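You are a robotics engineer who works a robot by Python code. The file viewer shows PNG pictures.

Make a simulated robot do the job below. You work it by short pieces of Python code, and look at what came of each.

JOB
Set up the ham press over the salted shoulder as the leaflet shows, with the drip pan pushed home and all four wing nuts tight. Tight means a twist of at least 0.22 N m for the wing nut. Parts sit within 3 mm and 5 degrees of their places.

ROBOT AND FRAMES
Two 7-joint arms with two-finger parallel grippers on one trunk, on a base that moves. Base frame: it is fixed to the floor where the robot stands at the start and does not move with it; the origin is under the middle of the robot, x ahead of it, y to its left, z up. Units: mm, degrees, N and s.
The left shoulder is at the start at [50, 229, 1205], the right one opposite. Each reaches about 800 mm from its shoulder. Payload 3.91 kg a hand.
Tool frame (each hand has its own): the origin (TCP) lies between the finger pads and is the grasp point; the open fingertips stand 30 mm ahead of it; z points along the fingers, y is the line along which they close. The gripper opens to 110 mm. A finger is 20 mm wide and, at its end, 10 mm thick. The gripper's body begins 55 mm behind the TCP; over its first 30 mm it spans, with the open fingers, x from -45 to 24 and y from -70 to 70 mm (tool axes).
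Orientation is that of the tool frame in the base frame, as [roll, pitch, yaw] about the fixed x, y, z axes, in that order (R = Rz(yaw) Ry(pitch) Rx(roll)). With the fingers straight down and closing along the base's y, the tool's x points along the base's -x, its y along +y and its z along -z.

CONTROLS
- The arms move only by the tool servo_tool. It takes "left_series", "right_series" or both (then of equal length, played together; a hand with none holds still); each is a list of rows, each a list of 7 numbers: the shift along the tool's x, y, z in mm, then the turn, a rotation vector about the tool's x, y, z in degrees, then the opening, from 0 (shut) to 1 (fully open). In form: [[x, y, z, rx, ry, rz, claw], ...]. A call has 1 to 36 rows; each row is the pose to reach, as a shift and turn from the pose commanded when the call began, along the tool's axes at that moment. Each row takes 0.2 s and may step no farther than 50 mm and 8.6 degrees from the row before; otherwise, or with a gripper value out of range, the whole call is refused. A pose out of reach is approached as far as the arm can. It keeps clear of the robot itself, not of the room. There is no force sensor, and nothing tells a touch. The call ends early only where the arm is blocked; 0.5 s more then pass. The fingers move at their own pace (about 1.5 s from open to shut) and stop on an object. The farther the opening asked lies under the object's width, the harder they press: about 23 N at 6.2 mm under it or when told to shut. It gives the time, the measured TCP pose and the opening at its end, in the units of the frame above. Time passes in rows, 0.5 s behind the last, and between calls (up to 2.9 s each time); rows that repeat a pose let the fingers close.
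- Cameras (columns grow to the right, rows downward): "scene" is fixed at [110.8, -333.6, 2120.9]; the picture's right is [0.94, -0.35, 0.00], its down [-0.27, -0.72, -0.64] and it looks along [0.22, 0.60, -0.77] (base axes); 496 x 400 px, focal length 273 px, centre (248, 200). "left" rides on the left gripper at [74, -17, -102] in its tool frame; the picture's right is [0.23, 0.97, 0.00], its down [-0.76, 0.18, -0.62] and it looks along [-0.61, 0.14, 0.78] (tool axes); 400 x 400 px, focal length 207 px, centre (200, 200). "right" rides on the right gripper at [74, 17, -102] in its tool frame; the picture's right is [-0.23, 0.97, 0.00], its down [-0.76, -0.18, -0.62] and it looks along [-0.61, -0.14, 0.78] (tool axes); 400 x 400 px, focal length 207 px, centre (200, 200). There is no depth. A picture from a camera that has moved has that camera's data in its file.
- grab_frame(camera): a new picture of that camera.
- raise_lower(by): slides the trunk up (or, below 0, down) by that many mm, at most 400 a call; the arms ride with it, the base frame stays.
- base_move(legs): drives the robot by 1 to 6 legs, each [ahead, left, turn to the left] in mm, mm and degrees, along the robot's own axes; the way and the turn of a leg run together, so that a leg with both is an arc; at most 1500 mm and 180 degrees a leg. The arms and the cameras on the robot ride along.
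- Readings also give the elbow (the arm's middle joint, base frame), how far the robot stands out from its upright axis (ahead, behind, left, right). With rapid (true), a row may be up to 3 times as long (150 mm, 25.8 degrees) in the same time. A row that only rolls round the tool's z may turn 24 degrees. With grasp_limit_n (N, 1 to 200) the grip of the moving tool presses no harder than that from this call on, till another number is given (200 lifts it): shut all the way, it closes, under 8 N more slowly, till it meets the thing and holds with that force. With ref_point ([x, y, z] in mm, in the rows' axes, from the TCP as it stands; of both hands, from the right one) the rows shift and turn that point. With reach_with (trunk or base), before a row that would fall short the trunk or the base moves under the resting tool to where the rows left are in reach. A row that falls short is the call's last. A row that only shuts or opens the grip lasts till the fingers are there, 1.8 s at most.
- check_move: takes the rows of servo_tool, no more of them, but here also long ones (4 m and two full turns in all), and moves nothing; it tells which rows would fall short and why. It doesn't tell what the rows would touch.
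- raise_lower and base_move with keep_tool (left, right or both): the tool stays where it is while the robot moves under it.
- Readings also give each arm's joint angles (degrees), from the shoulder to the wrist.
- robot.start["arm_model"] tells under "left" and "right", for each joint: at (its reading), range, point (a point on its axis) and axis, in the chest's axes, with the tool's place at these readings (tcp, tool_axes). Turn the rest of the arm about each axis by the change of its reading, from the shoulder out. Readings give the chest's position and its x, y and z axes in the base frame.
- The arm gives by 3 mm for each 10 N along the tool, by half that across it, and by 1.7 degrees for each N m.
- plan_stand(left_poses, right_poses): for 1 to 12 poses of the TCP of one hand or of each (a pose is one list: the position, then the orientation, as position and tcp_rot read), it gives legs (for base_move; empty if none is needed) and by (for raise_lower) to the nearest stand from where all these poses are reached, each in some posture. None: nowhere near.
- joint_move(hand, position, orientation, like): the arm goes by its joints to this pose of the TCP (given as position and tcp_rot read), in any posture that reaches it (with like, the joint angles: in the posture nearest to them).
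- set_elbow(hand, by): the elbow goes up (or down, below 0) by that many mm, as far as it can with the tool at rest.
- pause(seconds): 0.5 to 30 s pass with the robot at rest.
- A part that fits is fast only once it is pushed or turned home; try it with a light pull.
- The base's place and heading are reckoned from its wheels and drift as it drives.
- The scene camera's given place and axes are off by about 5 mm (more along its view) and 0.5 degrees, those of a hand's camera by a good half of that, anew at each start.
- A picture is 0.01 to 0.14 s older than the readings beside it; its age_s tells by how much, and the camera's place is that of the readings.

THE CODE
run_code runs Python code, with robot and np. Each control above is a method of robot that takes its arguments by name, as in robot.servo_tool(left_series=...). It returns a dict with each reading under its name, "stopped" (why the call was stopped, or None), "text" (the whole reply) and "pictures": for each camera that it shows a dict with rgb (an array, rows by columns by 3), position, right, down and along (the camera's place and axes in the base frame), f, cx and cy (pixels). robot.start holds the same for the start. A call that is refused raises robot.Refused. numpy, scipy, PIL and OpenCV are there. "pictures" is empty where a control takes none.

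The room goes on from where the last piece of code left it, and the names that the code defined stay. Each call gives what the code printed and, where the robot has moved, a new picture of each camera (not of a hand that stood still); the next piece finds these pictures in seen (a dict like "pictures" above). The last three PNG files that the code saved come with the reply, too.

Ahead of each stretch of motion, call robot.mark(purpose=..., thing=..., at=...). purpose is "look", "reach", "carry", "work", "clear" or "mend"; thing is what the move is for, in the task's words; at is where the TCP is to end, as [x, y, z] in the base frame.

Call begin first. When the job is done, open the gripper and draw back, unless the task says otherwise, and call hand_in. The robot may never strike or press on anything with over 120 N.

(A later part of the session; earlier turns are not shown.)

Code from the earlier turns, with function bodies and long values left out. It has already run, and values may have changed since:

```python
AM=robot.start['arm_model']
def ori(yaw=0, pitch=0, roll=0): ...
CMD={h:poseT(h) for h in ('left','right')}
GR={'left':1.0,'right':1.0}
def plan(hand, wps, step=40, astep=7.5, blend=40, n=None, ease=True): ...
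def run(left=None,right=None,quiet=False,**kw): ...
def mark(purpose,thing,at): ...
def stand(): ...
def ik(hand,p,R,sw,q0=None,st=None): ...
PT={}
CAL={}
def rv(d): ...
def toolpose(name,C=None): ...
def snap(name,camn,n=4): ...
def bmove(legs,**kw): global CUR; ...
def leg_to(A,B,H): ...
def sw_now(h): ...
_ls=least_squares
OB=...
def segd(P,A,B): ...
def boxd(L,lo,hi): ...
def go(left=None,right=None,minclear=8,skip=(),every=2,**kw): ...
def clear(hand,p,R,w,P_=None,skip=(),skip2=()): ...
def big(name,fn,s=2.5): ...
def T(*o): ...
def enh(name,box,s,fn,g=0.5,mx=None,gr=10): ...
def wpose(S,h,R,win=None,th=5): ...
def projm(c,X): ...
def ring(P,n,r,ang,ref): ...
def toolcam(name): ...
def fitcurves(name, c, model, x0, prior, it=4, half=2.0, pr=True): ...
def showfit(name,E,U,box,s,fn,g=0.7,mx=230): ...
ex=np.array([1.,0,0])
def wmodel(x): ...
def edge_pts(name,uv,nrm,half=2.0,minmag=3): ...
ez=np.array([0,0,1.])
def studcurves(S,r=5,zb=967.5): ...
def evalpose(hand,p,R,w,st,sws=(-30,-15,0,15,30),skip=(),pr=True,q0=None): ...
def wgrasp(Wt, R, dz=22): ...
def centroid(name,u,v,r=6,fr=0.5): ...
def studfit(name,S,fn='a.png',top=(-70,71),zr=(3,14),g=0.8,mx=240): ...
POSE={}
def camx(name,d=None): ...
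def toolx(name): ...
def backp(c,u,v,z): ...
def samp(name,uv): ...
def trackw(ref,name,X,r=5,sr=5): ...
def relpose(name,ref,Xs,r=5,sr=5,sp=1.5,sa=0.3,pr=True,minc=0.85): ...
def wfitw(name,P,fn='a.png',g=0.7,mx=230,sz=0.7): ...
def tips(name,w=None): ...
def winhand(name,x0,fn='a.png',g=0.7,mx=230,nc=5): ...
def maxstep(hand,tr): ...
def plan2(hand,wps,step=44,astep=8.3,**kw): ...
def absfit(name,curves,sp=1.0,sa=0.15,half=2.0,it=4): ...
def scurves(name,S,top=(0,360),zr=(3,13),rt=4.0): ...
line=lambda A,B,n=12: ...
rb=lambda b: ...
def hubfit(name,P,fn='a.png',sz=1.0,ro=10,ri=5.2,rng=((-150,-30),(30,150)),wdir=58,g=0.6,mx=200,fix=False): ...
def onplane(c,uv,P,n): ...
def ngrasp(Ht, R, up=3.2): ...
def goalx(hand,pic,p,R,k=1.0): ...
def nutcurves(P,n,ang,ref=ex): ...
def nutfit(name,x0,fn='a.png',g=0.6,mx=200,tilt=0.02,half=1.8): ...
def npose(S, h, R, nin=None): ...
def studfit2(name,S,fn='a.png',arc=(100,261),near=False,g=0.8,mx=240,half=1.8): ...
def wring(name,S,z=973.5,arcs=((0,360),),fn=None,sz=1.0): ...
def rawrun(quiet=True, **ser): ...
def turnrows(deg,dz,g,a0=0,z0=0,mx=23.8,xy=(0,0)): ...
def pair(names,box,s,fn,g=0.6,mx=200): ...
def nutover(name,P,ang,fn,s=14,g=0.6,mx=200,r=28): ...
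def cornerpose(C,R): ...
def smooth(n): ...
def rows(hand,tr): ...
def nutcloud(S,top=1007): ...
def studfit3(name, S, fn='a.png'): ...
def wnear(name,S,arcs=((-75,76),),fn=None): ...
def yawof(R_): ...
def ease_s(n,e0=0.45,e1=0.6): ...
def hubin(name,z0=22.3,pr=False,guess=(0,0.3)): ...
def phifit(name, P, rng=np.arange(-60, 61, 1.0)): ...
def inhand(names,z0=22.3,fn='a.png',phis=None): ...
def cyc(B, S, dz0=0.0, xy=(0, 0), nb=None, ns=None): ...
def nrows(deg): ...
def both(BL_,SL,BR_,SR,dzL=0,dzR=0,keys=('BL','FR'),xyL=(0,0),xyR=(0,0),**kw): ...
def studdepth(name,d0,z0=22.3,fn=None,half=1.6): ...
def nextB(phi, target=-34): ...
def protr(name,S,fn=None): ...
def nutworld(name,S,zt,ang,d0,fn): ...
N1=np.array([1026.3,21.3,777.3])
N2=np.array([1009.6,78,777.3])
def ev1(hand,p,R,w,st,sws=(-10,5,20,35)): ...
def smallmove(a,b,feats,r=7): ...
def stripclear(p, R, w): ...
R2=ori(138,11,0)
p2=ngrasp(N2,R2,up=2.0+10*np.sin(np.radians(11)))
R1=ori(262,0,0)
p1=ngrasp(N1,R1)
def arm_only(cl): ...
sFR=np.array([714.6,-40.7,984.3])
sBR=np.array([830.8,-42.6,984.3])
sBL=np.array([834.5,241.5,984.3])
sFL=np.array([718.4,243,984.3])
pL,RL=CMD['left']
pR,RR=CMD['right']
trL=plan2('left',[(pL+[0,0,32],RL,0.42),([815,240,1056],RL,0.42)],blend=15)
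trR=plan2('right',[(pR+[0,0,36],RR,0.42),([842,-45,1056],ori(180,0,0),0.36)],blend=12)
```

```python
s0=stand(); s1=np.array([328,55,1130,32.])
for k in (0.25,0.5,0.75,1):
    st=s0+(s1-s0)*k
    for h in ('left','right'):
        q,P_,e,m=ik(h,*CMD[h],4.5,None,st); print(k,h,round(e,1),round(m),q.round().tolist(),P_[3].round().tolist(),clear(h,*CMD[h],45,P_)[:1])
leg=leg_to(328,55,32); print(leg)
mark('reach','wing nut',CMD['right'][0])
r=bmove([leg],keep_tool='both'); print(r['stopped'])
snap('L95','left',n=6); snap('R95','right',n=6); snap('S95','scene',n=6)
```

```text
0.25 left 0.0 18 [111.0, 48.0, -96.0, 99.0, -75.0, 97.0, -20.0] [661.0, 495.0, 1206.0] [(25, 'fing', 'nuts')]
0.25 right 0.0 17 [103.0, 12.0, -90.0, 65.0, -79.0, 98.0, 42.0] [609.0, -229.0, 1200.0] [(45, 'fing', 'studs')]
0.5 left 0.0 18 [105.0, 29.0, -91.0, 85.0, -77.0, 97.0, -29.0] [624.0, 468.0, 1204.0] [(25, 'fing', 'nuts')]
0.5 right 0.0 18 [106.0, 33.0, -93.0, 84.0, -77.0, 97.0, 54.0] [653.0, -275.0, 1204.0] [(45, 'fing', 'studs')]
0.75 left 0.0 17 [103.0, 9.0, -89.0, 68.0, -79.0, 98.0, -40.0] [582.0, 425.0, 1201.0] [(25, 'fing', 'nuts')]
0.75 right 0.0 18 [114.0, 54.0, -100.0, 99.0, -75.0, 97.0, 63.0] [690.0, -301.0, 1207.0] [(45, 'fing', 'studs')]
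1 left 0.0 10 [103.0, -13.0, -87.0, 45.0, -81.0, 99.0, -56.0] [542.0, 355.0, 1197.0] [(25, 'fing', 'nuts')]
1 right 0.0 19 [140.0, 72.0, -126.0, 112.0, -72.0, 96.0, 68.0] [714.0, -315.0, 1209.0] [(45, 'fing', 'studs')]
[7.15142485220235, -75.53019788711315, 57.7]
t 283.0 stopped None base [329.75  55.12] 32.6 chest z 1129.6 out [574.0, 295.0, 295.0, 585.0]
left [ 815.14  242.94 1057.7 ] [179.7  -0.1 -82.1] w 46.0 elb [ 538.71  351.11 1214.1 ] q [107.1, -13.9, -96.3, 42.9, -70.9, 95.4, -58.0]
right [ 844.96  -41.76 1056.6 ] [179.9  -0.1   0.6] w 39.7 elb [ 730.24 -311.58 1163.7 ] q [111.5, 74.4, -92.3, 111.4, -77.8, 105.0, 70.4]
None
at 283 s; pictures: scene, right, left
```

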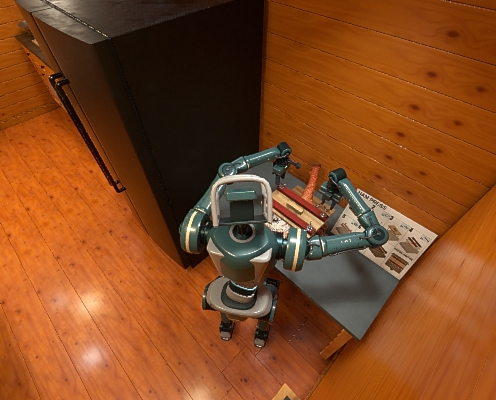

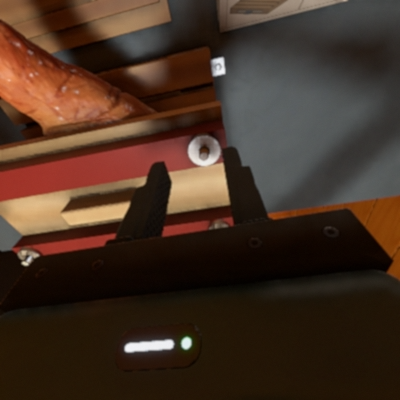

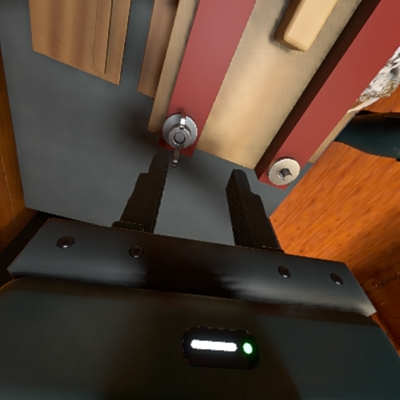

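```python
print({k:v for k,v in CAL.items() if k[0]=='st'})
big('L94','l.png',2.5); big('R94','r.png',2.5)
```

```text
{('st', 0): array([-0.04, -3.66, -0.59]), ('st', 1): array([-0.36, -0.75, -0.15]), ('st', 2): array([ 0.2 ,  1.26, -0.12]), ('st', 3): array([ 0.87, -0.97, -0.08]), ('st', 4): array([-0.01, -0.98, -0.09]), ('st', 5): array([0., 0., 0.])}
at 283 s; pictures: l.png, r.png
```

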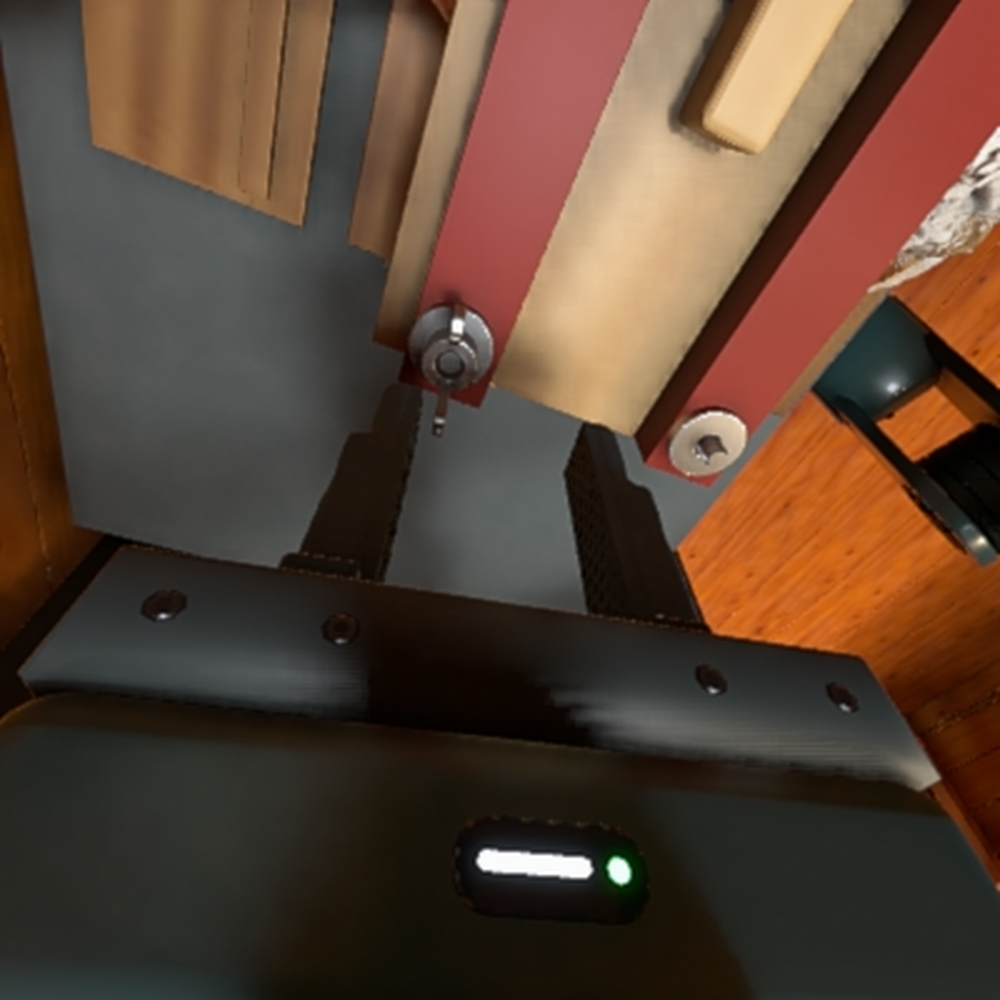

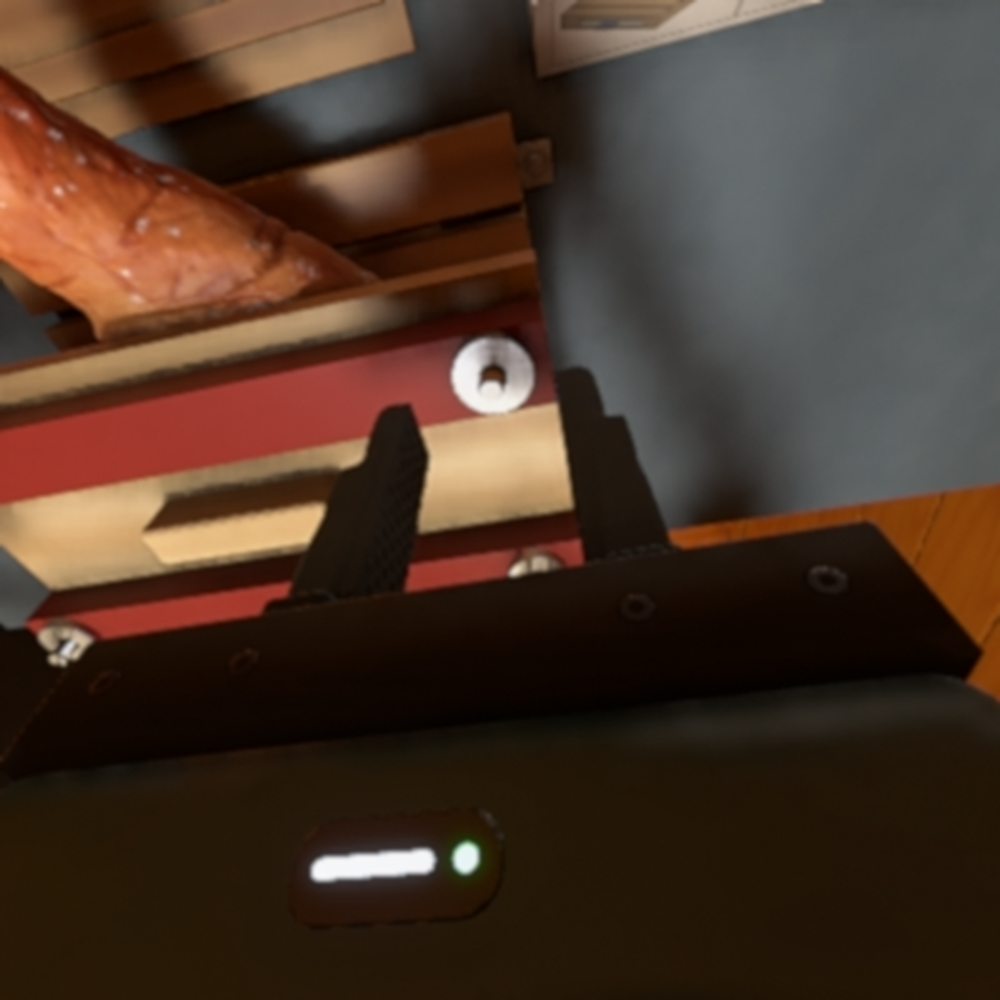

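```python
def lm(name,fs,s=2.5): c=camx(name); return [backp(c,u/s,v/s,z)[0] for u,v,z in fs]
LML=lm('L94',[(93,146,765),(303,226,765),(268,198,775),(350,242,818),(375,341,941),(450,350,980),(705,125,1000),(752,152,1000),(708,443,976),(645,460,967),(75,524,760),(493,384,941)])
LMR=lm('R94',[(414,50,765),(539,78,765),(510,113,818),(534,250,941),(492,376,976),(143,535,1000),(562,20,780),(160,230,910),(125,272,900),(60,185,930)])
dL=relpose('L95','L94',LML,sr=9,sp=8,sa=1); dR=relpose('R95','R94',LMR,sr=9,sp=8,sa=1)
print(toolpose('L95')[0],toolpose('R95')[0])
```

```text
L95 corr [-0.34  1.23  0.26  0.13  0.35  0.33] sd [0.28 0.18 0.37 0.09 0.07 0.07]
   res [(np.float64(1.0), [-0.1, 0.1]), (np.float64(0.99), [-0.3, -0.1]), (np.float64(0.95), [0.1, 0.2]), (np.float64(1.0), [0.1, 0.1]), (np.float64(1.0), [0.3, -0.1]), (np.float64(0.98), [0.1, -0.0]), (np.float64(0.99), [-0.5, 0.1]), (np.float64(1.0), [-0.3, -0.1]), (np.float64(0.98), [0.1, -0.2])]
R95 corr [ 0.59  4.17  0.17 -0.01 -0.04  0.24] sd [0.54 0.35 0.46 0.1  0.14 0.1 ]
   res [(np.float64(0.99), [0.1, 0.3]), (np.float64(0.99), [0.1, 0.2]), (np.float64(0.98), [0.5, -0.6]), (np.float64(0.95), [-0.0, 0.0]), (np.float64(1.0), [2.0, -0.5]), (np.float64(1.0), [-0.2, -0.0]), (np.float64(1.0), [-0.3, 0.0]), (np.float64(1.0), [-0.9, -0.0]), (np.float64(1.0), [-0.1, 0.1])]
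[ 816.08  243.04 1057.79] [ 845.01  -41.52 1056.94]
at 283 s; pictures: none, as the robot has not moved
```

```python
Qd=rv([0,0,-0.25]); c0=np.array([830,100,0.]); t0=np.array([0.1,2.7,0])
def DR(X): return (np.array(X,float)-c0-t0)@Qd.T+c0
for k in PT: PT[k]=DR(PT[k])
for k in OB: OB[k]=DR(OB[k])
sFR,sBR,sBL,sFL,N1,N2=[DR(x) for x in (sFR,sBR,sBL,sFL,N1,N2)]
LML=[DR(x) for x in LML]; LMR=[DR(x) for x in LMR]
cc=np.array([750,100,0.])
for s in range(6):
    v=CAL[('st',s)]; o=DR(cc+[v[0],v[1],0])-cc; CAL[('st',s)]=np.array([o[0],o[1],v[2]-0.25])
CAL[('st',6)]=np.zeros(3); POSE.pop('L95');POSE.pop('R95')
print(sFR,sBR,sBL,sFL,N1,N2,sw_now('right'),sw_now('left'))
R2=ori(138,11,0); p2=ngrasp(N2,R2,up=2.0+10*np.sin(np.radians(11))); print(p2,R2[:,2])
for wp in ([975,-5,1010],[990,0,940],[1000,10,900],[1005,30,860],[1010,50,835],p2+[0,0,30]-0*R2[:,2],p2-30*R2[:,2],p2):
    for sw in (-5,5):
        q,P_,e,m=ik('right',np.array(wp,float),R2,sw); print(np.round(wp),sw,round(e,1),q.round().tolist(),clear('right',np.array(wp,float),R2,32,P_)[:4])
```

```text
[713.88 -42.89 984.3 ] [830.07 -45.3  984.3 ] [835.01 238.78 984.3 ] [718.91 240.79 984.3 ] [1025.84   17.74  777.3 ] [1009.39   74.52  777.3 ] -6.238713903917079 15.785276947829315
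[1013.2    71.09  799.66] [-0.14  0.13 -0.98]
[ 975   -5 1010] -5 0.0 [96.0, 58.0, -87.0, 72.0, -78.0, 99.0, 90.0] [(56, 'cam', 'wall'), (60, 'wrist', 'wall'), (62, 'body', 'wall'), (75, 'fore', 'wall')]
[ 975   -5 1010] 5 0.0 [107.0, 58.0, -104.0, 72.0, -71.0, 93.0, 88.0] [(56, 'cam', 'wall'), (60, 'wrist', 'wall'), (62, 'body', 'wall'), (75, 'fore', 'wall')]
[990   0 940] -5 0.0 [85.0, 56.0, -82.0, 68.0, -83.0, 93.0, 87.0] [(38, 'cam', 'leaflet'), (41, 'cam', 'wall'), (45, 'wrist', 'wall'), (47, 'body', 'shank')]
[990   0 940] 5 0.0 [94.0, 56.0, -98.0, 68.0, -75.0, 88.0, 85.0] [(38, 'cam', 'leaflet'), (41, 'cam', 'wall'), (45, 'wrist', 'wall'), (47, 'body', 'shank')]
[1000   10  900] -5 0.0 [79.0, 53.0, -80.0, 63.0, -86.0, 90.0, 84.0] [(4, 'cam', 'leaflet'), (32, 'cam', 'wall'), (35, 'wrist', 'wall'), (36, 'body', 'shank')]
[1000   10  900] 5 0.0 [88.0, 53.0, -95.0, 63.0, -77.0, 85.0, 83.0] [(4, 'cam', 'leaflet'), (32, 'cam', 'wall'), (35, 'wrist', 'wall'), (36, 'body', 'shank')]
[1005   30  860] -5 0.0 [75.0, 48.0, -79.0, 57.0, -88.0, 86.0, 82.0] [(-4, 'cam', 'leaflet'), (26, 'body', 'shank'), (27, 'cam', 'wall'), (30, 'wrist', 'wall')]
[1005   30  860] 5 0.0 [82.0, 48.0, -93.0, 57.0, -79.0, 81.0, 82.0] [(-4, 'cam', 'leaflet'), (26, 'body', 'shank'), (27, 'cam', 'wall'), (30, 'wrist', 'wall')]
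[1010   50  835] -5 0.0 [74.0, 42.0, -79.0, 50.0, -88.0, 84.0, 81.0] [(19, 'body', 'shank'), (19, 'cam', 'leaflet'), (22, 'cam', 'wall'), (25, 'wrist', 'wall')]
[1010   50  835] 5 0.0 [79.0, 43.0, -92.0, 50.0, -79.0, 80.0, 80.0] [(19, 'body', 'shank'), (19, 'cam', 'leaflet'), (22, 'cam', 'wall'), (25, 'wrist', 'wall')]
[1013.   71.  830.] -5 0.0 [74.0, 38.0, -80.0, 45.0, -88.0, 83.0, 80.0] [(13, 'body', 'shank'), (19, 'cam', 'wall'), (22, 'wrist', 'wall'), (23, 'wrist', 'shank')]
[1013.   71.  830.] 5 0.0 [79.0, 38.0, -92.0, 45.0, -79.0, 79.0, 80.0] [(13, 'body', 'shank'), (19, 'cam', 'wall'), (22, 'wrist', 'wall'), (23, 'wrist', 'shank')]
[1017.   67.  829.] -5 0.0 [74.0, 38.0, -80.0, 43.0, -88.0, 83.0, 79.0] [(15, 'cam', 'wall'), (17, 'body', 'shank'), (18, 'wrist', 'wall'), (21, 'body', 'wall')]
[1017.   67.  829.] 5 0.0 [79.0, 38.0, -92.0, 43.0, -79.0, 80.0, 78.0] [(15, 'cam', 'wall'), (17, 'body', 'shank'), (18, 'wrist', 'wall'), (21, 'body', 'wall')]
[1013.   71.  800.] -5 0.0 [71.0, 36.0, -79.0, 41.0, -89.0, 81.0, 78.0] [(15, 'fore', 'studs'), (17, 'wrist', 'shank'), (19, 'cam', 'wall'), (19, 'fore', 'bars')]
[1013.   71.  800.] 5 0.0 [76.0, 36.0, -91.0, 41.0, -79.0, 77.0, 77.0] [(17, 'wrist', 'shank'), (19, 'cam', 'wall'), (22, 'wrist', 'wall'), (25, 'body', 'wall')]
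at 283 s; pictures: none, as the robot has not moved
```

```python
def subOB(lo,hi,keys=None):
    out={}
    for k,P in OB.items():
        m=np.all((P>lo)&(P<hi),1)
        if m.any() and (keys is None or k in keys): out[k]=P[m]
    return out
SUB=np.vstack(list(subOB([800,-220,760],[1130,260,1300]).values())); print(len(SUB))
def cl2(p,R,w,P=None,hand='right'):
    P=SUB if P is None else P; sy=1 if hand=='right' else -1
    L=(P-p)@R; L=L[np.abs(L[:,:2]).max(1)<175];
    if len(L)==0: return np.full(5,99.)
    La=np.c_[L[:,0],np.abs(L[:,1]),L[:,2]]
    return np.array([boxd(L,[-45,-72,-115],[28,72,-55]).min(),(segd(L,np.array([0,0,-115.]),np.array([0,0,-190.]))-42).min(),(np.linalg.norm(L-[0,0,-190],axis=1)-60).min(),
      np.minimum(np.linalg.norm(L-[80,18*sy,-112],axis=1)-28,segd(L,np.array([20,0,-130.]),np.array([80,18.*sy,-125]))-14).min(),boxd(La,[-10,w/2,-55],[10,w/2+18,30]).min()])
def optpath(start,end,zs,x0,w=34,want=30,ws=0.12):
    # start/end: (a,b,xdir,pitch); free waypoints at heights zs[1:-1]
    n=len(zs)-2; sc=np.array([1,1,1.5,3.])
    def f(x):
        X=np.vstack([start,x.reshape(n,4),end]); r=[]
        for i in range(len(zs)-1):
            for t in (0.5,1.0):
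                v=X[i]*(1-t)+X[i+1]*t; z=zs[i]*(1-t)+zs[i+1]*t
                r+=list(np.maximum(want-cl2(np.array([v[0],v[1],z]),ori(v[2]-180,v[3],0),w),0))
        d=np.diff(X,axis=0)*sc; dz=np.abs(np.diff(zs))[:,None]
        r+=list((ws*np.diff(d/dz*30,axis=0)).ravel()*3)+list((0.08*d).ravel())
        return np.array(r)
    s=_ls(f,np.array(x0,float).ravel(),diff_step=1e-3,max_nfev=40)
    X=np.vstack([start,s.x.reshape(n,4),end])
    for v,z in zip(X,zs): print(z,v.round(1),cl2(np.array([v[0],v[1],z]),ori(v[2]-180,v[3],0),w).round())
    return X
zs=[1030,990,950,915,885,860,840,820,800]
X2=optpath([945,-35,345,3],[p2[0],p2[1],318,11],zs,[[965,-10,340,5],[975,10,335,7],[985,25,330,9],[995,40,325,10],[1000,50,322,11],[1008,58,320,11],[1012,66,318,11]])
```

```text
6863
1030 [945. -35. 345.   3.] [120. 125. 107.  71.  80.]
990 [966.8 -20.7 326.2   2. ] [ 84. 107.  89.  67.  74.]
950 [987.3  -2.2 308.9   1.1] [48. 90. 72. 68. 70.]
915 [1003.    18.   297.2    0.8] [38. 69. 57. 54. 72.]
885 [1013.5   35.8  291.8    1.4] [30. 44. 47. 36. 69.]
860 [1017.7   50.5  292.9    3. ] [23. 30. 41. 24. 64.]
840 [1016.2   61.4  297.8    6.3] [23. 27. 29. 19. 67.]
820 [1011.9   65.7  308.2    9.8] [25. 31. 25. 26. 69.]
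800 [1013.2   71.1  318.    11. ] [25. 32. 17. 19. 71.]
at 283 s; pictures: none, as the robot has not moved
```

```python
def W(a,b,z,xd,pit,g): return (np.array([a,b,z],float),ori(xd-180,pit,0),g)
trR=plan2('right',[W(935,-32,1045,332,1,0.32),W(975,-12,985,312,1.5,0.30),W(1000,18,920,298,2,0.29),W(1011,38,880,295,3,0.29)],blend=40)
trL=plan('left',[([750,470,1056],ori(180,0,0),0.42)],n=max(len(trR),12))
print(len(trR),len(trL),maxstep('left',trL))
print([cl2(t[0],t[1],34).min().round() for t in trR])
mark('reach','wing nut',trR[-1][0])
go(left=trL,right=trR,minclear=15)
snap('R96','right',n=8); big('R96','r.png',2.5)
```

```text
11 12 (np.float64(23.15924735243905), np.float64(8.049094397533068))
[np.float64(44.0), np.float64(47.0), np.float64(58.0), np.float64(64.0), np.float64(70.0), np.float64(73.0), np.float64(71.0), np.float64(49.0), np.float64(36.0), np.float64(31.0), np.float64(29.0)]
left joint margin 14 end q [ 109.   17. -104.   59.  -70.   93.    7.] elbow [ 451.  490. 1224.] [(26, ('fing', 'nuts'), [808.0, 267.0, 1058.0]), (48, ('fing', 'studs'), [808.0, 267.0, 1058.0]), (59, ('fing', 'bars'), [808.0, 267.0, 1058.0]), (85, ('fing', 'board'), [808.0, 267.0, 1058.0])]
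right joint margin 10 end q [ 77.  48. -78.  63. -96.  87. 112.] elbow [ 796. -177. 1084.] [(29, ('body', 'shank'), [1011.0, 38.0, 880.0]), (30, ('cam', 'leaflet'), [1011.0, 38.0, 880.0]), (31, ('body', 'wall'), [1011.0, 38.0, 880.0]), (44, ('fing', 'studs'), [854.0, -41.0, 1055.0])]
t 285.8 stopped None base [329.75  55.12] 32.6 chest z 1136.5 out [675.0, 295.0, 372.0, 506.0]
left [ 750.65  470.14 1055.8 ] [180.   -0.2  -0.2] w 46.0 elb [ 447.18  489.32 1227.3 ] q [108.7, 17.2, -104.2, 59.1, -70.4, 91.9, 7.2]
right [1011.65   39.21  879.1 ] [180.    3.2 -64.8] w 31.4 elb [ 796.91 -173.72 1118.6 ] q [86.1, 47.5, -96.6, 61.5, -84.8, 79.2, 110.9]
left err [ 0.65  0.14 -0.2 ] [-0.0, -0.2, -0.2]
right err [ 0.65  1.21 -0.9 ] [0.18, 0.08, 0.2]
at 286 s; pictures: scene, right, left, r.png
```

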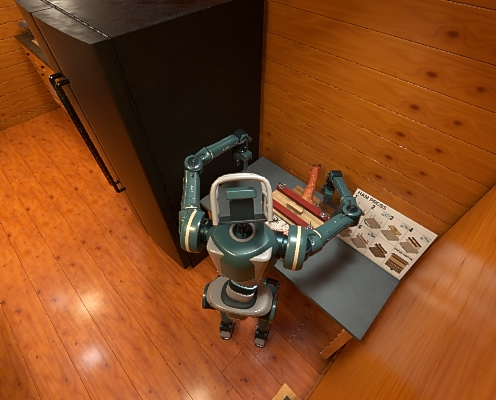

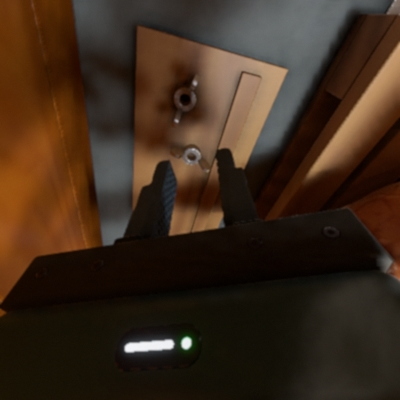

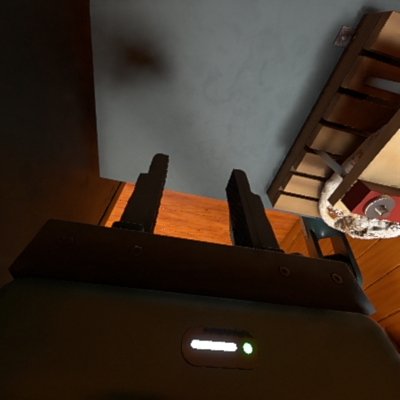

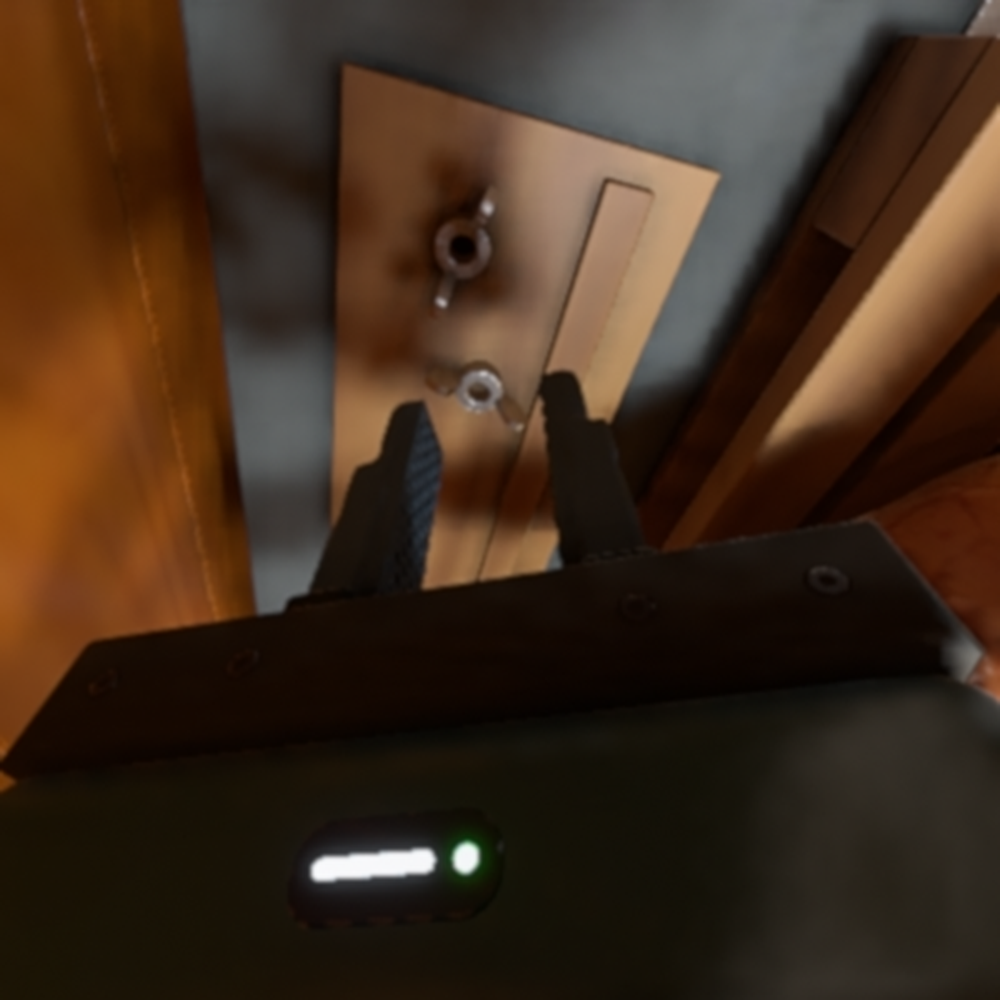

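```python
c=camx('R96')
print('mat corners',backp(c,343/2.5,64/2.5,765.5),backp(c,721/2.5,175/2.5,765.5),PT['mBR'],PT['mFR'])
print('wall foot',backp(c,[182/2.5,212/2.5,252/2.5],[10/2.5,260/2.5,590/2.5],760))
print('strip',backp(c,[607/2.5,654/2.5,545/2.5,480/2.5],[178/2.5,191/2.5,370/2.5,578/2.5],775))
H2=hubfit('R96',N2,fn='a.png',wdir=163,sz=0.3,rng=((-140,-40),(40,140)))
H1=hubfit('R96',N1,fn='b.png',wdir=73,sz=0.3,rng=((-140,-40),(40,140)))
print(H2,H1)
print('N2 wing tips',backp(c,[517/2.5,433/2.5],[426/2.5,380/2.5],789),'N1',backp(c,[441/2.5,487/2.5],[301/2.5,205/2.5],789))
nutover('R96',H2[:3],160,'c.png')
```

```text
mat corners [[1070.76  -24.34  765.5 ]] [[940.21 -21.95 765.5 ]] [1072.08  -24.83  764.99] [940.75 -22.46 765.01]
wall foot [[1119.88  -26.38  760.  ]
 [1121.85   47.83  760.  ]
 [1127.26  262.12  760.  ]]
strip [[981.35 -13.88 775.  ]
 [964.24 -13.63 775.  ]
 [982.73  59.11 775.  ]
 [984.14 201.17 775.  ]]
fit [1008.37   74.35  777.3    10.07    5.04] sd [0.11 0.2  0.3  0.1  0.09] rms 0.31 n 50 / 50
fit [1025.18   17.97  777.3     9.74    5.38] sd [0.06 0.12 0.3  0.06 0.07] rms 0.26 n 49 / 50
[1008.37   74.35  777.3    10.07    5.04] [1025.18   17.97  777.3     9.74    5.38]
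N2 wing tips [[ 990.44   80.43  789.  ]
 [1028.87   65.91  789.  ]] N1 [[1030.09   33.51  789.  ]
 [1019.81   -0.42  789.  ]]
at 286 s; pictures: a.png, b.png, c.png
```

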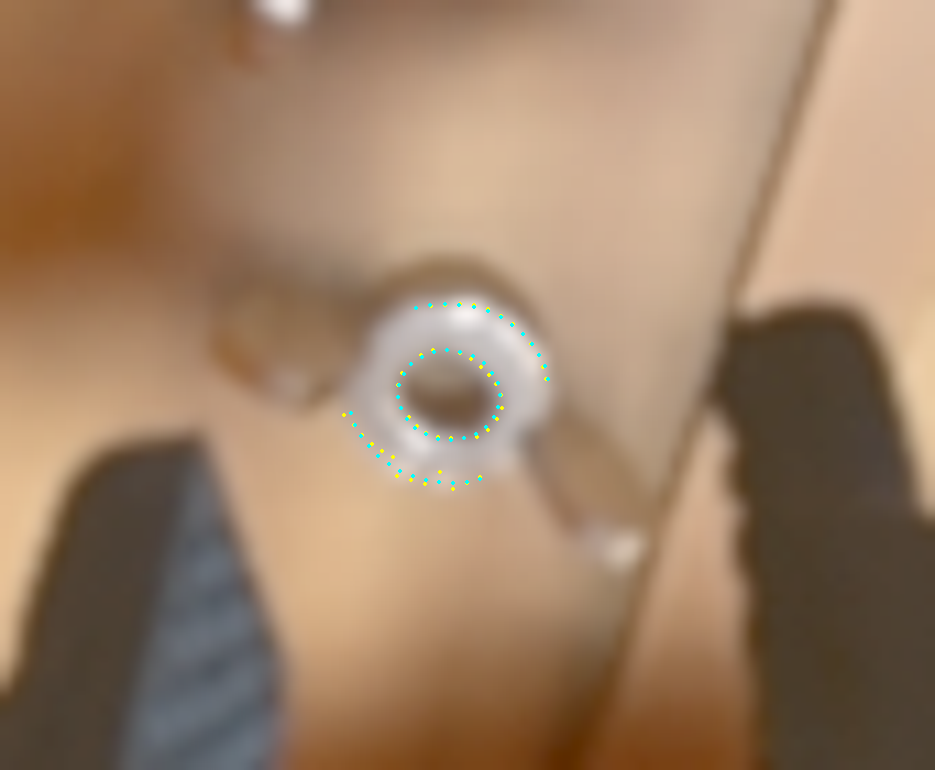

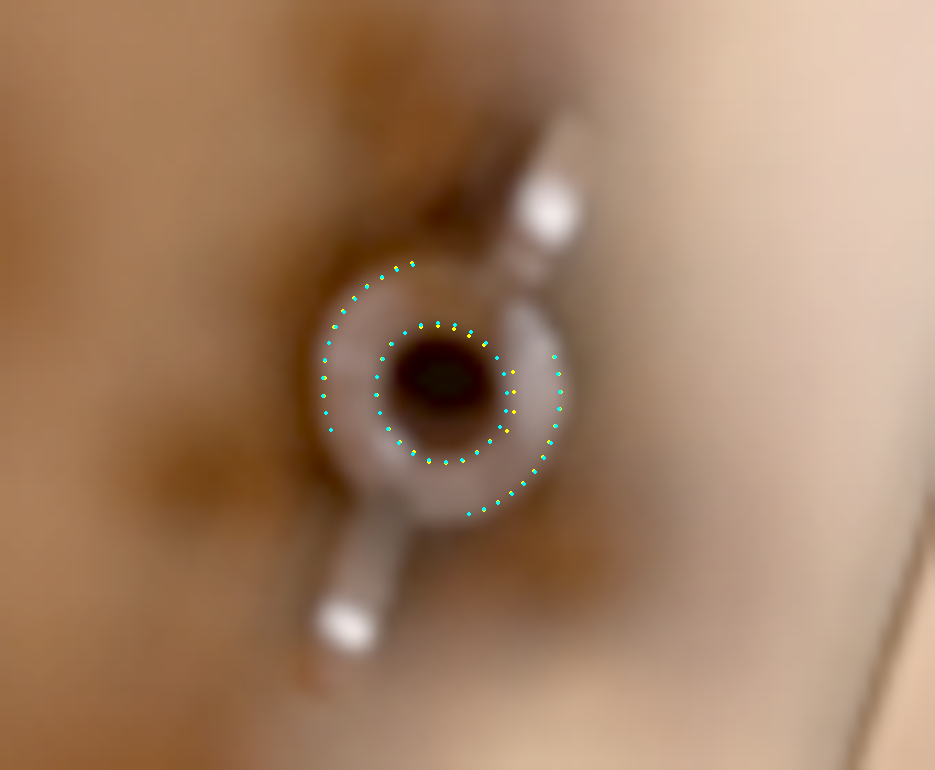

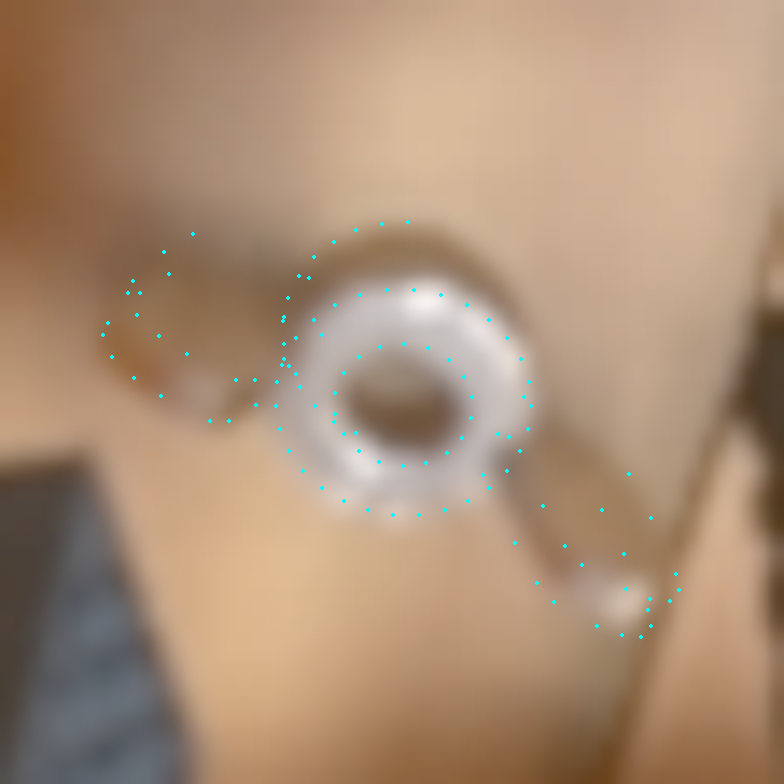

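```python
N2=H2[:3].copy(); N1=H1[:3].copy()
R2=ori(139,11,0); UP2=1.9+10*np.sin(np.radians(11)); p2=ngrasp(N2,R2,up=UP2); print(p2,stripclear(p2,R2,27))
pg,Rg=goalx('right','R96',p2+[0,0,15],R2,0.5)
trR=plan2('right',[W(1016,53,857,298,5,0.27),W(1014.5,65,838,310,9,0.26),(pg+[0,-0.5,8],Rg,0.25),(pg,Rg,0.25)],blend=10,step=25,astep=6)
for t in trR: print(t[0].round(1),round(yawof(t[1])),cl2(t[0],t[1],28).round())
mark('reach','wing nut',pg)
go(right=trR,minclear=10,every=1)
snap('R97','right',n=8); big('R97','r.png',2.5)
```

```text
[1012.22   71.01  799.56] (np.float64(1.9), np.float64(2.5))
[1012.3   41.8  874.1] -244 [26. 40. 44. 26. 69.]
[1014.6   49.1  863. ] -243 [22. 34. 40. 20. 67.]
[1015.5   55.6  852.8] -239 [18. 31. 35. 17. 69.]
[1015.    61.1  844.1] -234 [16. 29. 32. 20. 71.]
[1014.1   65.3  836.3] -229 [15. 28. 28. 27. 72.]
[1012.9   68.5  827.8] -225 [16. 28. 24. 24. 72.]
[1012.1   70.3  820.3] -221 [19. 28. 21. 18. 74.]
[1012.1   70.7  815.1] -221 [22. 28. 19. 19. 74.]
right joint margin 36 end q [ 77.  37. -94.  42. -78.  77.  77.] elbow [ 800. -118. 1079.] [(15, ('body', 'shank'), [1014.0, 65.0, 836.0]), (17, ('cam', 'leaflet'), [1016.0, 56.0, 853.0]), (18, ('cam', 'wall'), [1012.0, 70.0, 820.0]), (19, ('wrist', 'shank'), [1012.0, 71.0, 815.0])]
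t 287.7 stopped None base [329.75  55.12] 32.6 chest z 1136.5 out [675.0, 295.0, 372.0, 474.0]
left [ 750.75  469.88 1055.9 ] [179.9  -0.3  -0.3] w 46.0 elb [ 447.18  489.32 1227.3 ] q [108.7, 17.1, -104.2, 59.1, -70.4, 92.0, 7.1]
right [1012.06   71.22  812.8 ] [179.6  11.2 -41.4] w 27.7 elb [ 800.91 -115.75 1075.1 ] q [77.0, 36.3, -92.6, 41.7, -78.1, 77.9, 76.9]
right err [-0.06  0.52 -2.33] [-0.07, 0.43, -0.2]
at 288 s; pictures: scene, right, r.png
```

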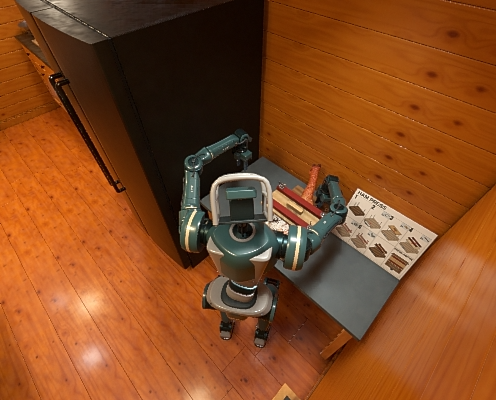

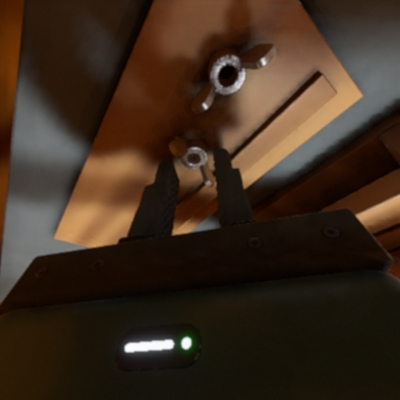

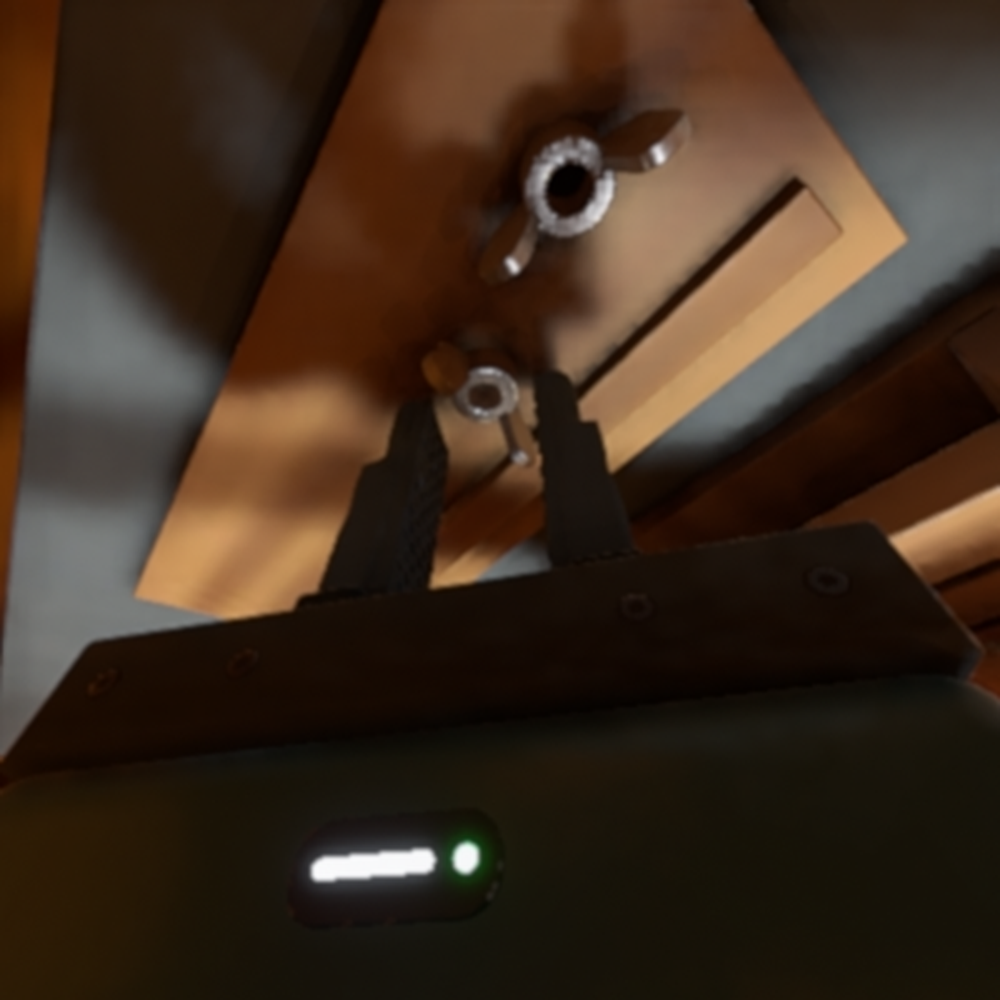

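```python
LMM=[np.array(x) for x in ([940.2,-21.95,765.5],[981.35,-13.9,775],[964.2,-13.6,775],N1,N2)]
relpose('R97','R96',LMM,r=6,minc=0.6)
print(toolx('R97')[0],CMD['right'][0])
c=camx('R97'); print('mBL',backp(c,135/2.5,596/2.5,765.5),PT['mBL'],'mFR',backp(c,908/2.5,238/2.5,765.5),'strip',backp(c,[802/2.5,843/2.5,580/2.5],[181/2.5,232/2.5,400/2.5],775))
h2=hubfit('R97',N2,fn='a.png',wdir=160,sz=0.3,rng=((-140,-40),(40,140)))
h1=hubfit('R97',N1,fn='b.png',wdir=73,sz=3,rng=((-140,-40),(40,140)),fix=True)
POSE0=POSE.pop('R97'); 
print('raw',toolx('R97')[0]); h2r=hubfit('R97',N2,fn=None,wdir=160,sz=0.3,rng=((-140,-40),(40,140))); h1r=hubfit('R97',N1,fn=None,wdir=73,sz=0.3,rng=((-140,-40),(40,140)))
POSE['R97']=POSE0
```

```text
R97 corr [ 0.23 -1.11  2.27  0.33 -0.29 -0.12] sd [0.27 0.31 0.51 0.34 0.36 0.15]
   res [(np.float64(0.97), [-1.9, -0.0]), (np.float64(0.81), [2.8, 1.0]), (np.float64(0.91), [0.1, -0.3]), (np.float64(0.9), [-0.2, -0.2]), (np.float64(0.82), [0.1, 0.2])]
[1011.73   70.45  815.42] [1012.12   70.7   815.13]
mBL [[1076.67  281.96  765.5 ]] [1078.1   274.56  764.99] mFR [[940.15 -23.16 765.5 ]] strip [[982.58 -13.58 775.  ]
 [963.74 -13.32 775.  ]
 [981.93  60.69 775.  ]]
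fit [1008.21   74.83  777.3    10.17    5.33] sd [0.16 0.2  0.3  0.06 0.07] rms 0.25 n 48 / 50
fit [1023.33   18.34  772.38    9.93    6.09] sd [0.49 0.27 1.48 0.11 0.08] rms 0.36 n 50 / 50
raw [1011.5    71.56  813.16]
fit [1008.85   74.26  777.3     9.96    5.23] sd [0.16 0.2  0.3  0.06 0.07] rms 0.25 n 48 / 50
fit [1025.3    17.98  777.3     9.37    5.8 ] sd [0.11 0.07 0.3  0.05 0.04] rms 0.31 n 49 / 50
at 288 s; pictures: a.png, b.png
```

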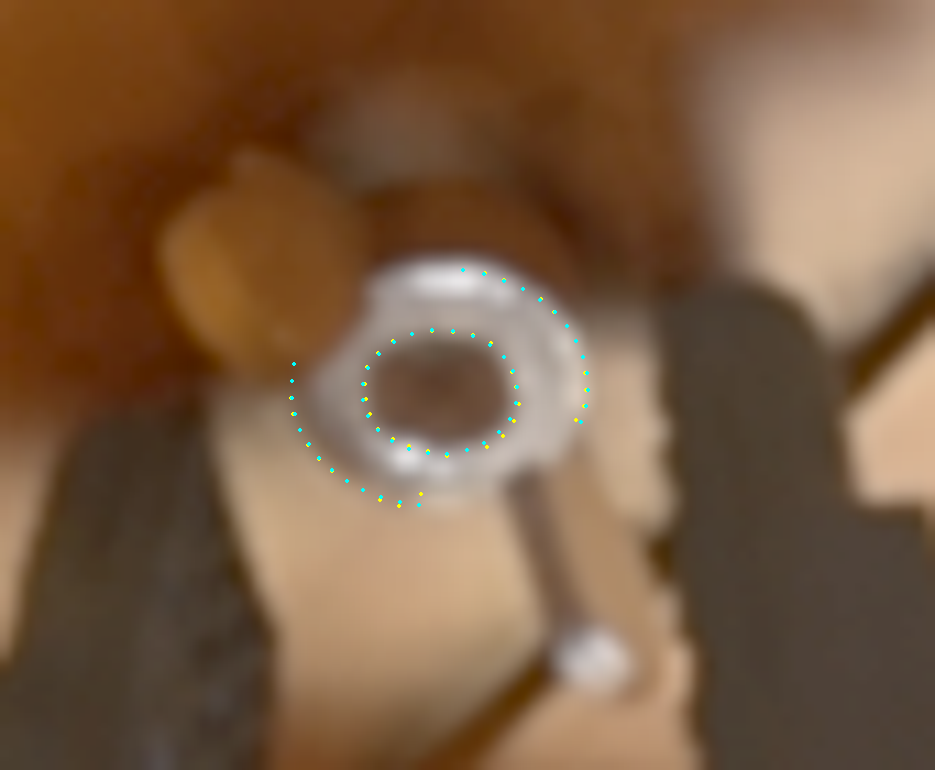

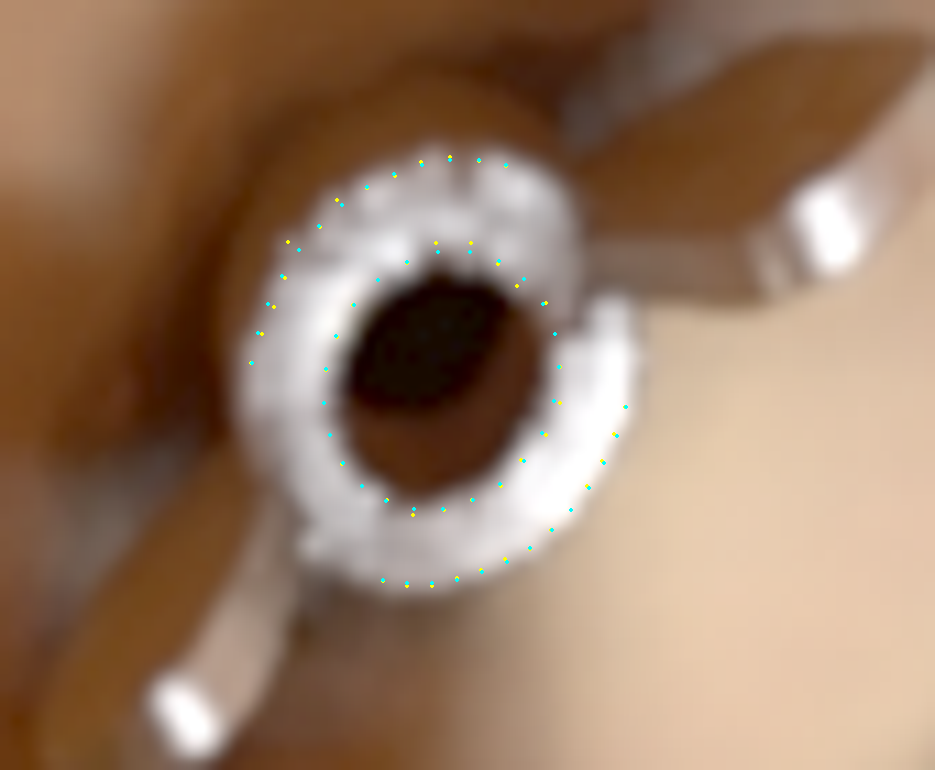

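```python
p,R_=CMD['right']; pg=p+[0.5,0.55,-15.1]
tr=[(p+(pg-p)*k,R_,GR['right']) for k in (0.45,0.85,1.0)]+[(pg,R_,0.)]
mark('reach','wing nut',pg)
run(right=tr)
snap('R98','right',n=8); big('R98','r.png',2.5)
```

```text
t 289.2 stopped None base [329.75  55.12] 32.6 chest z 1136.5 out [675.0, 295.0, 372.0, 474.0]
left [ 750.7   470.01 1055.9 ] [179.9  -0.3  -0.3] w 46.0 elb [ 447.18  489.32 1227.3 ] q [108.7, 17.1, -104.2, 59.1, -70.4, 92.0, 7.1]
right [1013.73   71.99  800.3 ] [179.7  11.1 -40.9] w 18.0 elb [ 795.26 -107.9  1066.6 ] q [75.5, 34.6, -92.5, 38.3, -77.9, 77.0, 74.6]
right err [1.11 0.75 0.27] [-0.07, 0.29, 0.28]
at 289 s; pictures: scene, right, r.png
```

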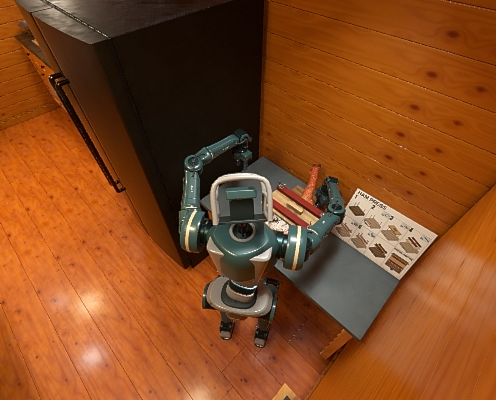

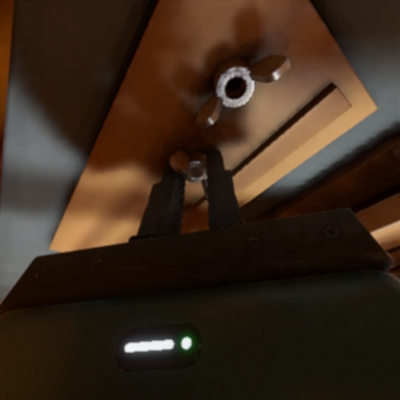

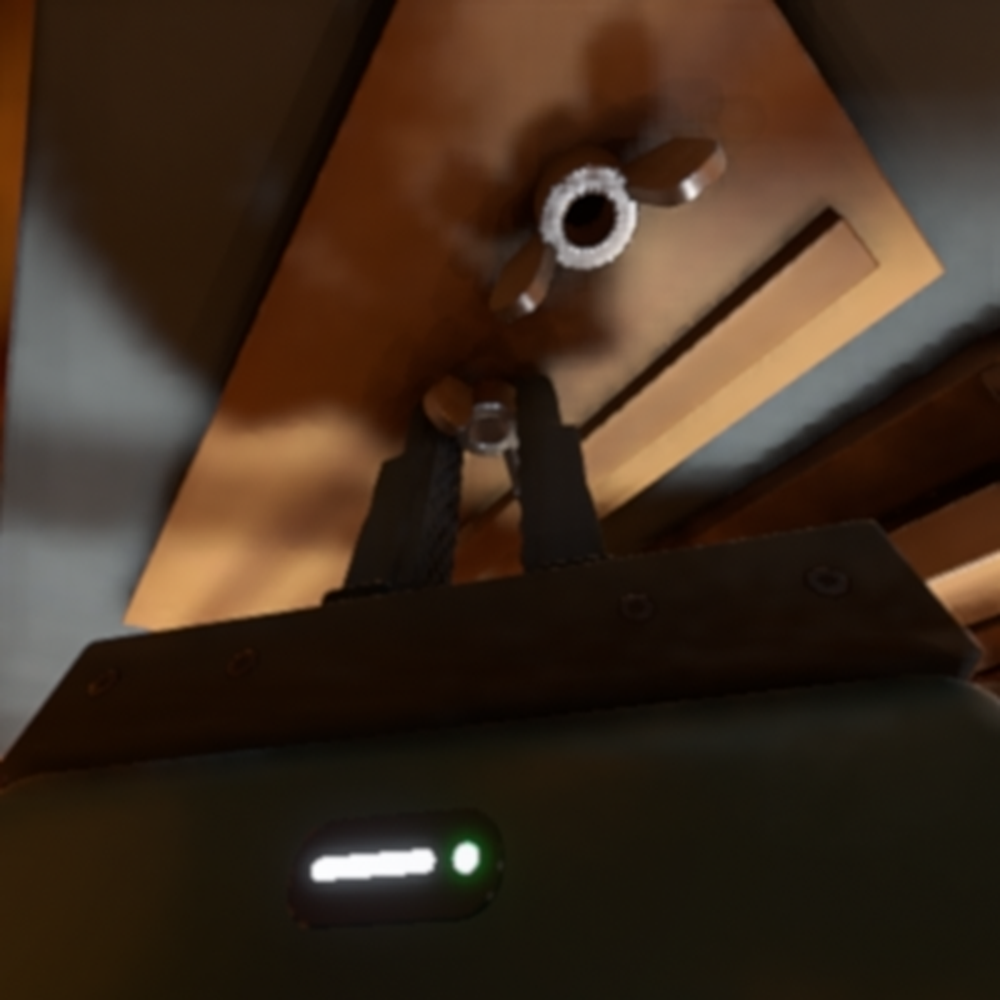

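```python
relpose('R98','R97',[np.array(x) for x in ([940.2,-22.5,765.5],[982.5,-13.6,775],[963.9,-13.4,775],N1,[1076.7,282,765.5],[1030,33.5,789],[1019.8,-0.4,789])],r=6,minc=0.7)
tp,tR=toolx('R98'); print(tp,CMD['right'][0])
P0=tR.T@(np.array([1008.4,74.7,777.3])-tp); n0=tR.T@ez; print('expected in hand',P0,n0)
def nutfit2(name,x0,fn='a.png',g=0.6,mx=140,tilt=0.03,half=1.8,sz=0.6):
    c=toolcam(name)
    def m(x):
        P=x[:3]; n=np.array([x[3],x[4],-1.]); n/=np.linalg.norm(n)
        return [ring(P,n,5.4,np.arange(0,360,15.),ex),ring(P,n,10,np.arange(135,185,8.),ex),ring(P,n,10,np.arange(-50,-4,8.),ex),ring(P-n*11,n,10,np.arange(-55,-4,8.),ex)]
    x,E,U=fitcurves(name,c,m,x0,[(3,x0[3],tilt),(4,x0[4],.01),(5,x0[5],1),(1,x0[1],.3),(2,x0[2],sz)],half=half)
    U=projm(c,np.vstack(nutcurves(x[:3],np.array([x[3],x[4],-1.]),x[5])))
    if fn: showfit(name,E,U,(160,135,230,215),12,fn,g,mx)
    return x
x98=nutfit2('R98',np.r_[P0[0],0.25,P0[2],n0[0]/-n0[2],0,22])
```

```text
R98 corr [ 0.05 -0.71  1.07  0.53 -0.05 -0.14] sd [0.12 0.07 0.18 0.1  0.18 0.05]
   res [(np.float64(1.0), [-0.2, -0.3]), (np.float64(0.99), [0.3, 0.3]), (np.float64(0.98), [0.0, 0.1]), (np.float64(0.98), [0.1, 0.4]), (np.float64(0.93), [-0.0, 0.0]), (np.float64(1.0), [-0.1, -0.2]), (np.float64(0.99), [-0.1, -0.1])]
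[1013.77   70.85  801.41] [1012.62   71.25  800.03]
expected in hand [-1.7   0.7  24.94] [-0.2  -0.   -0.98]
fit [-2.13 -0.01 24.54 -0.17 -0.   22.  ] sd [0.37 0.12 0.64 0.01 0.01 1.  ] rms 0.33 n 41 / 44
at 289 s; pictures: a.png
```

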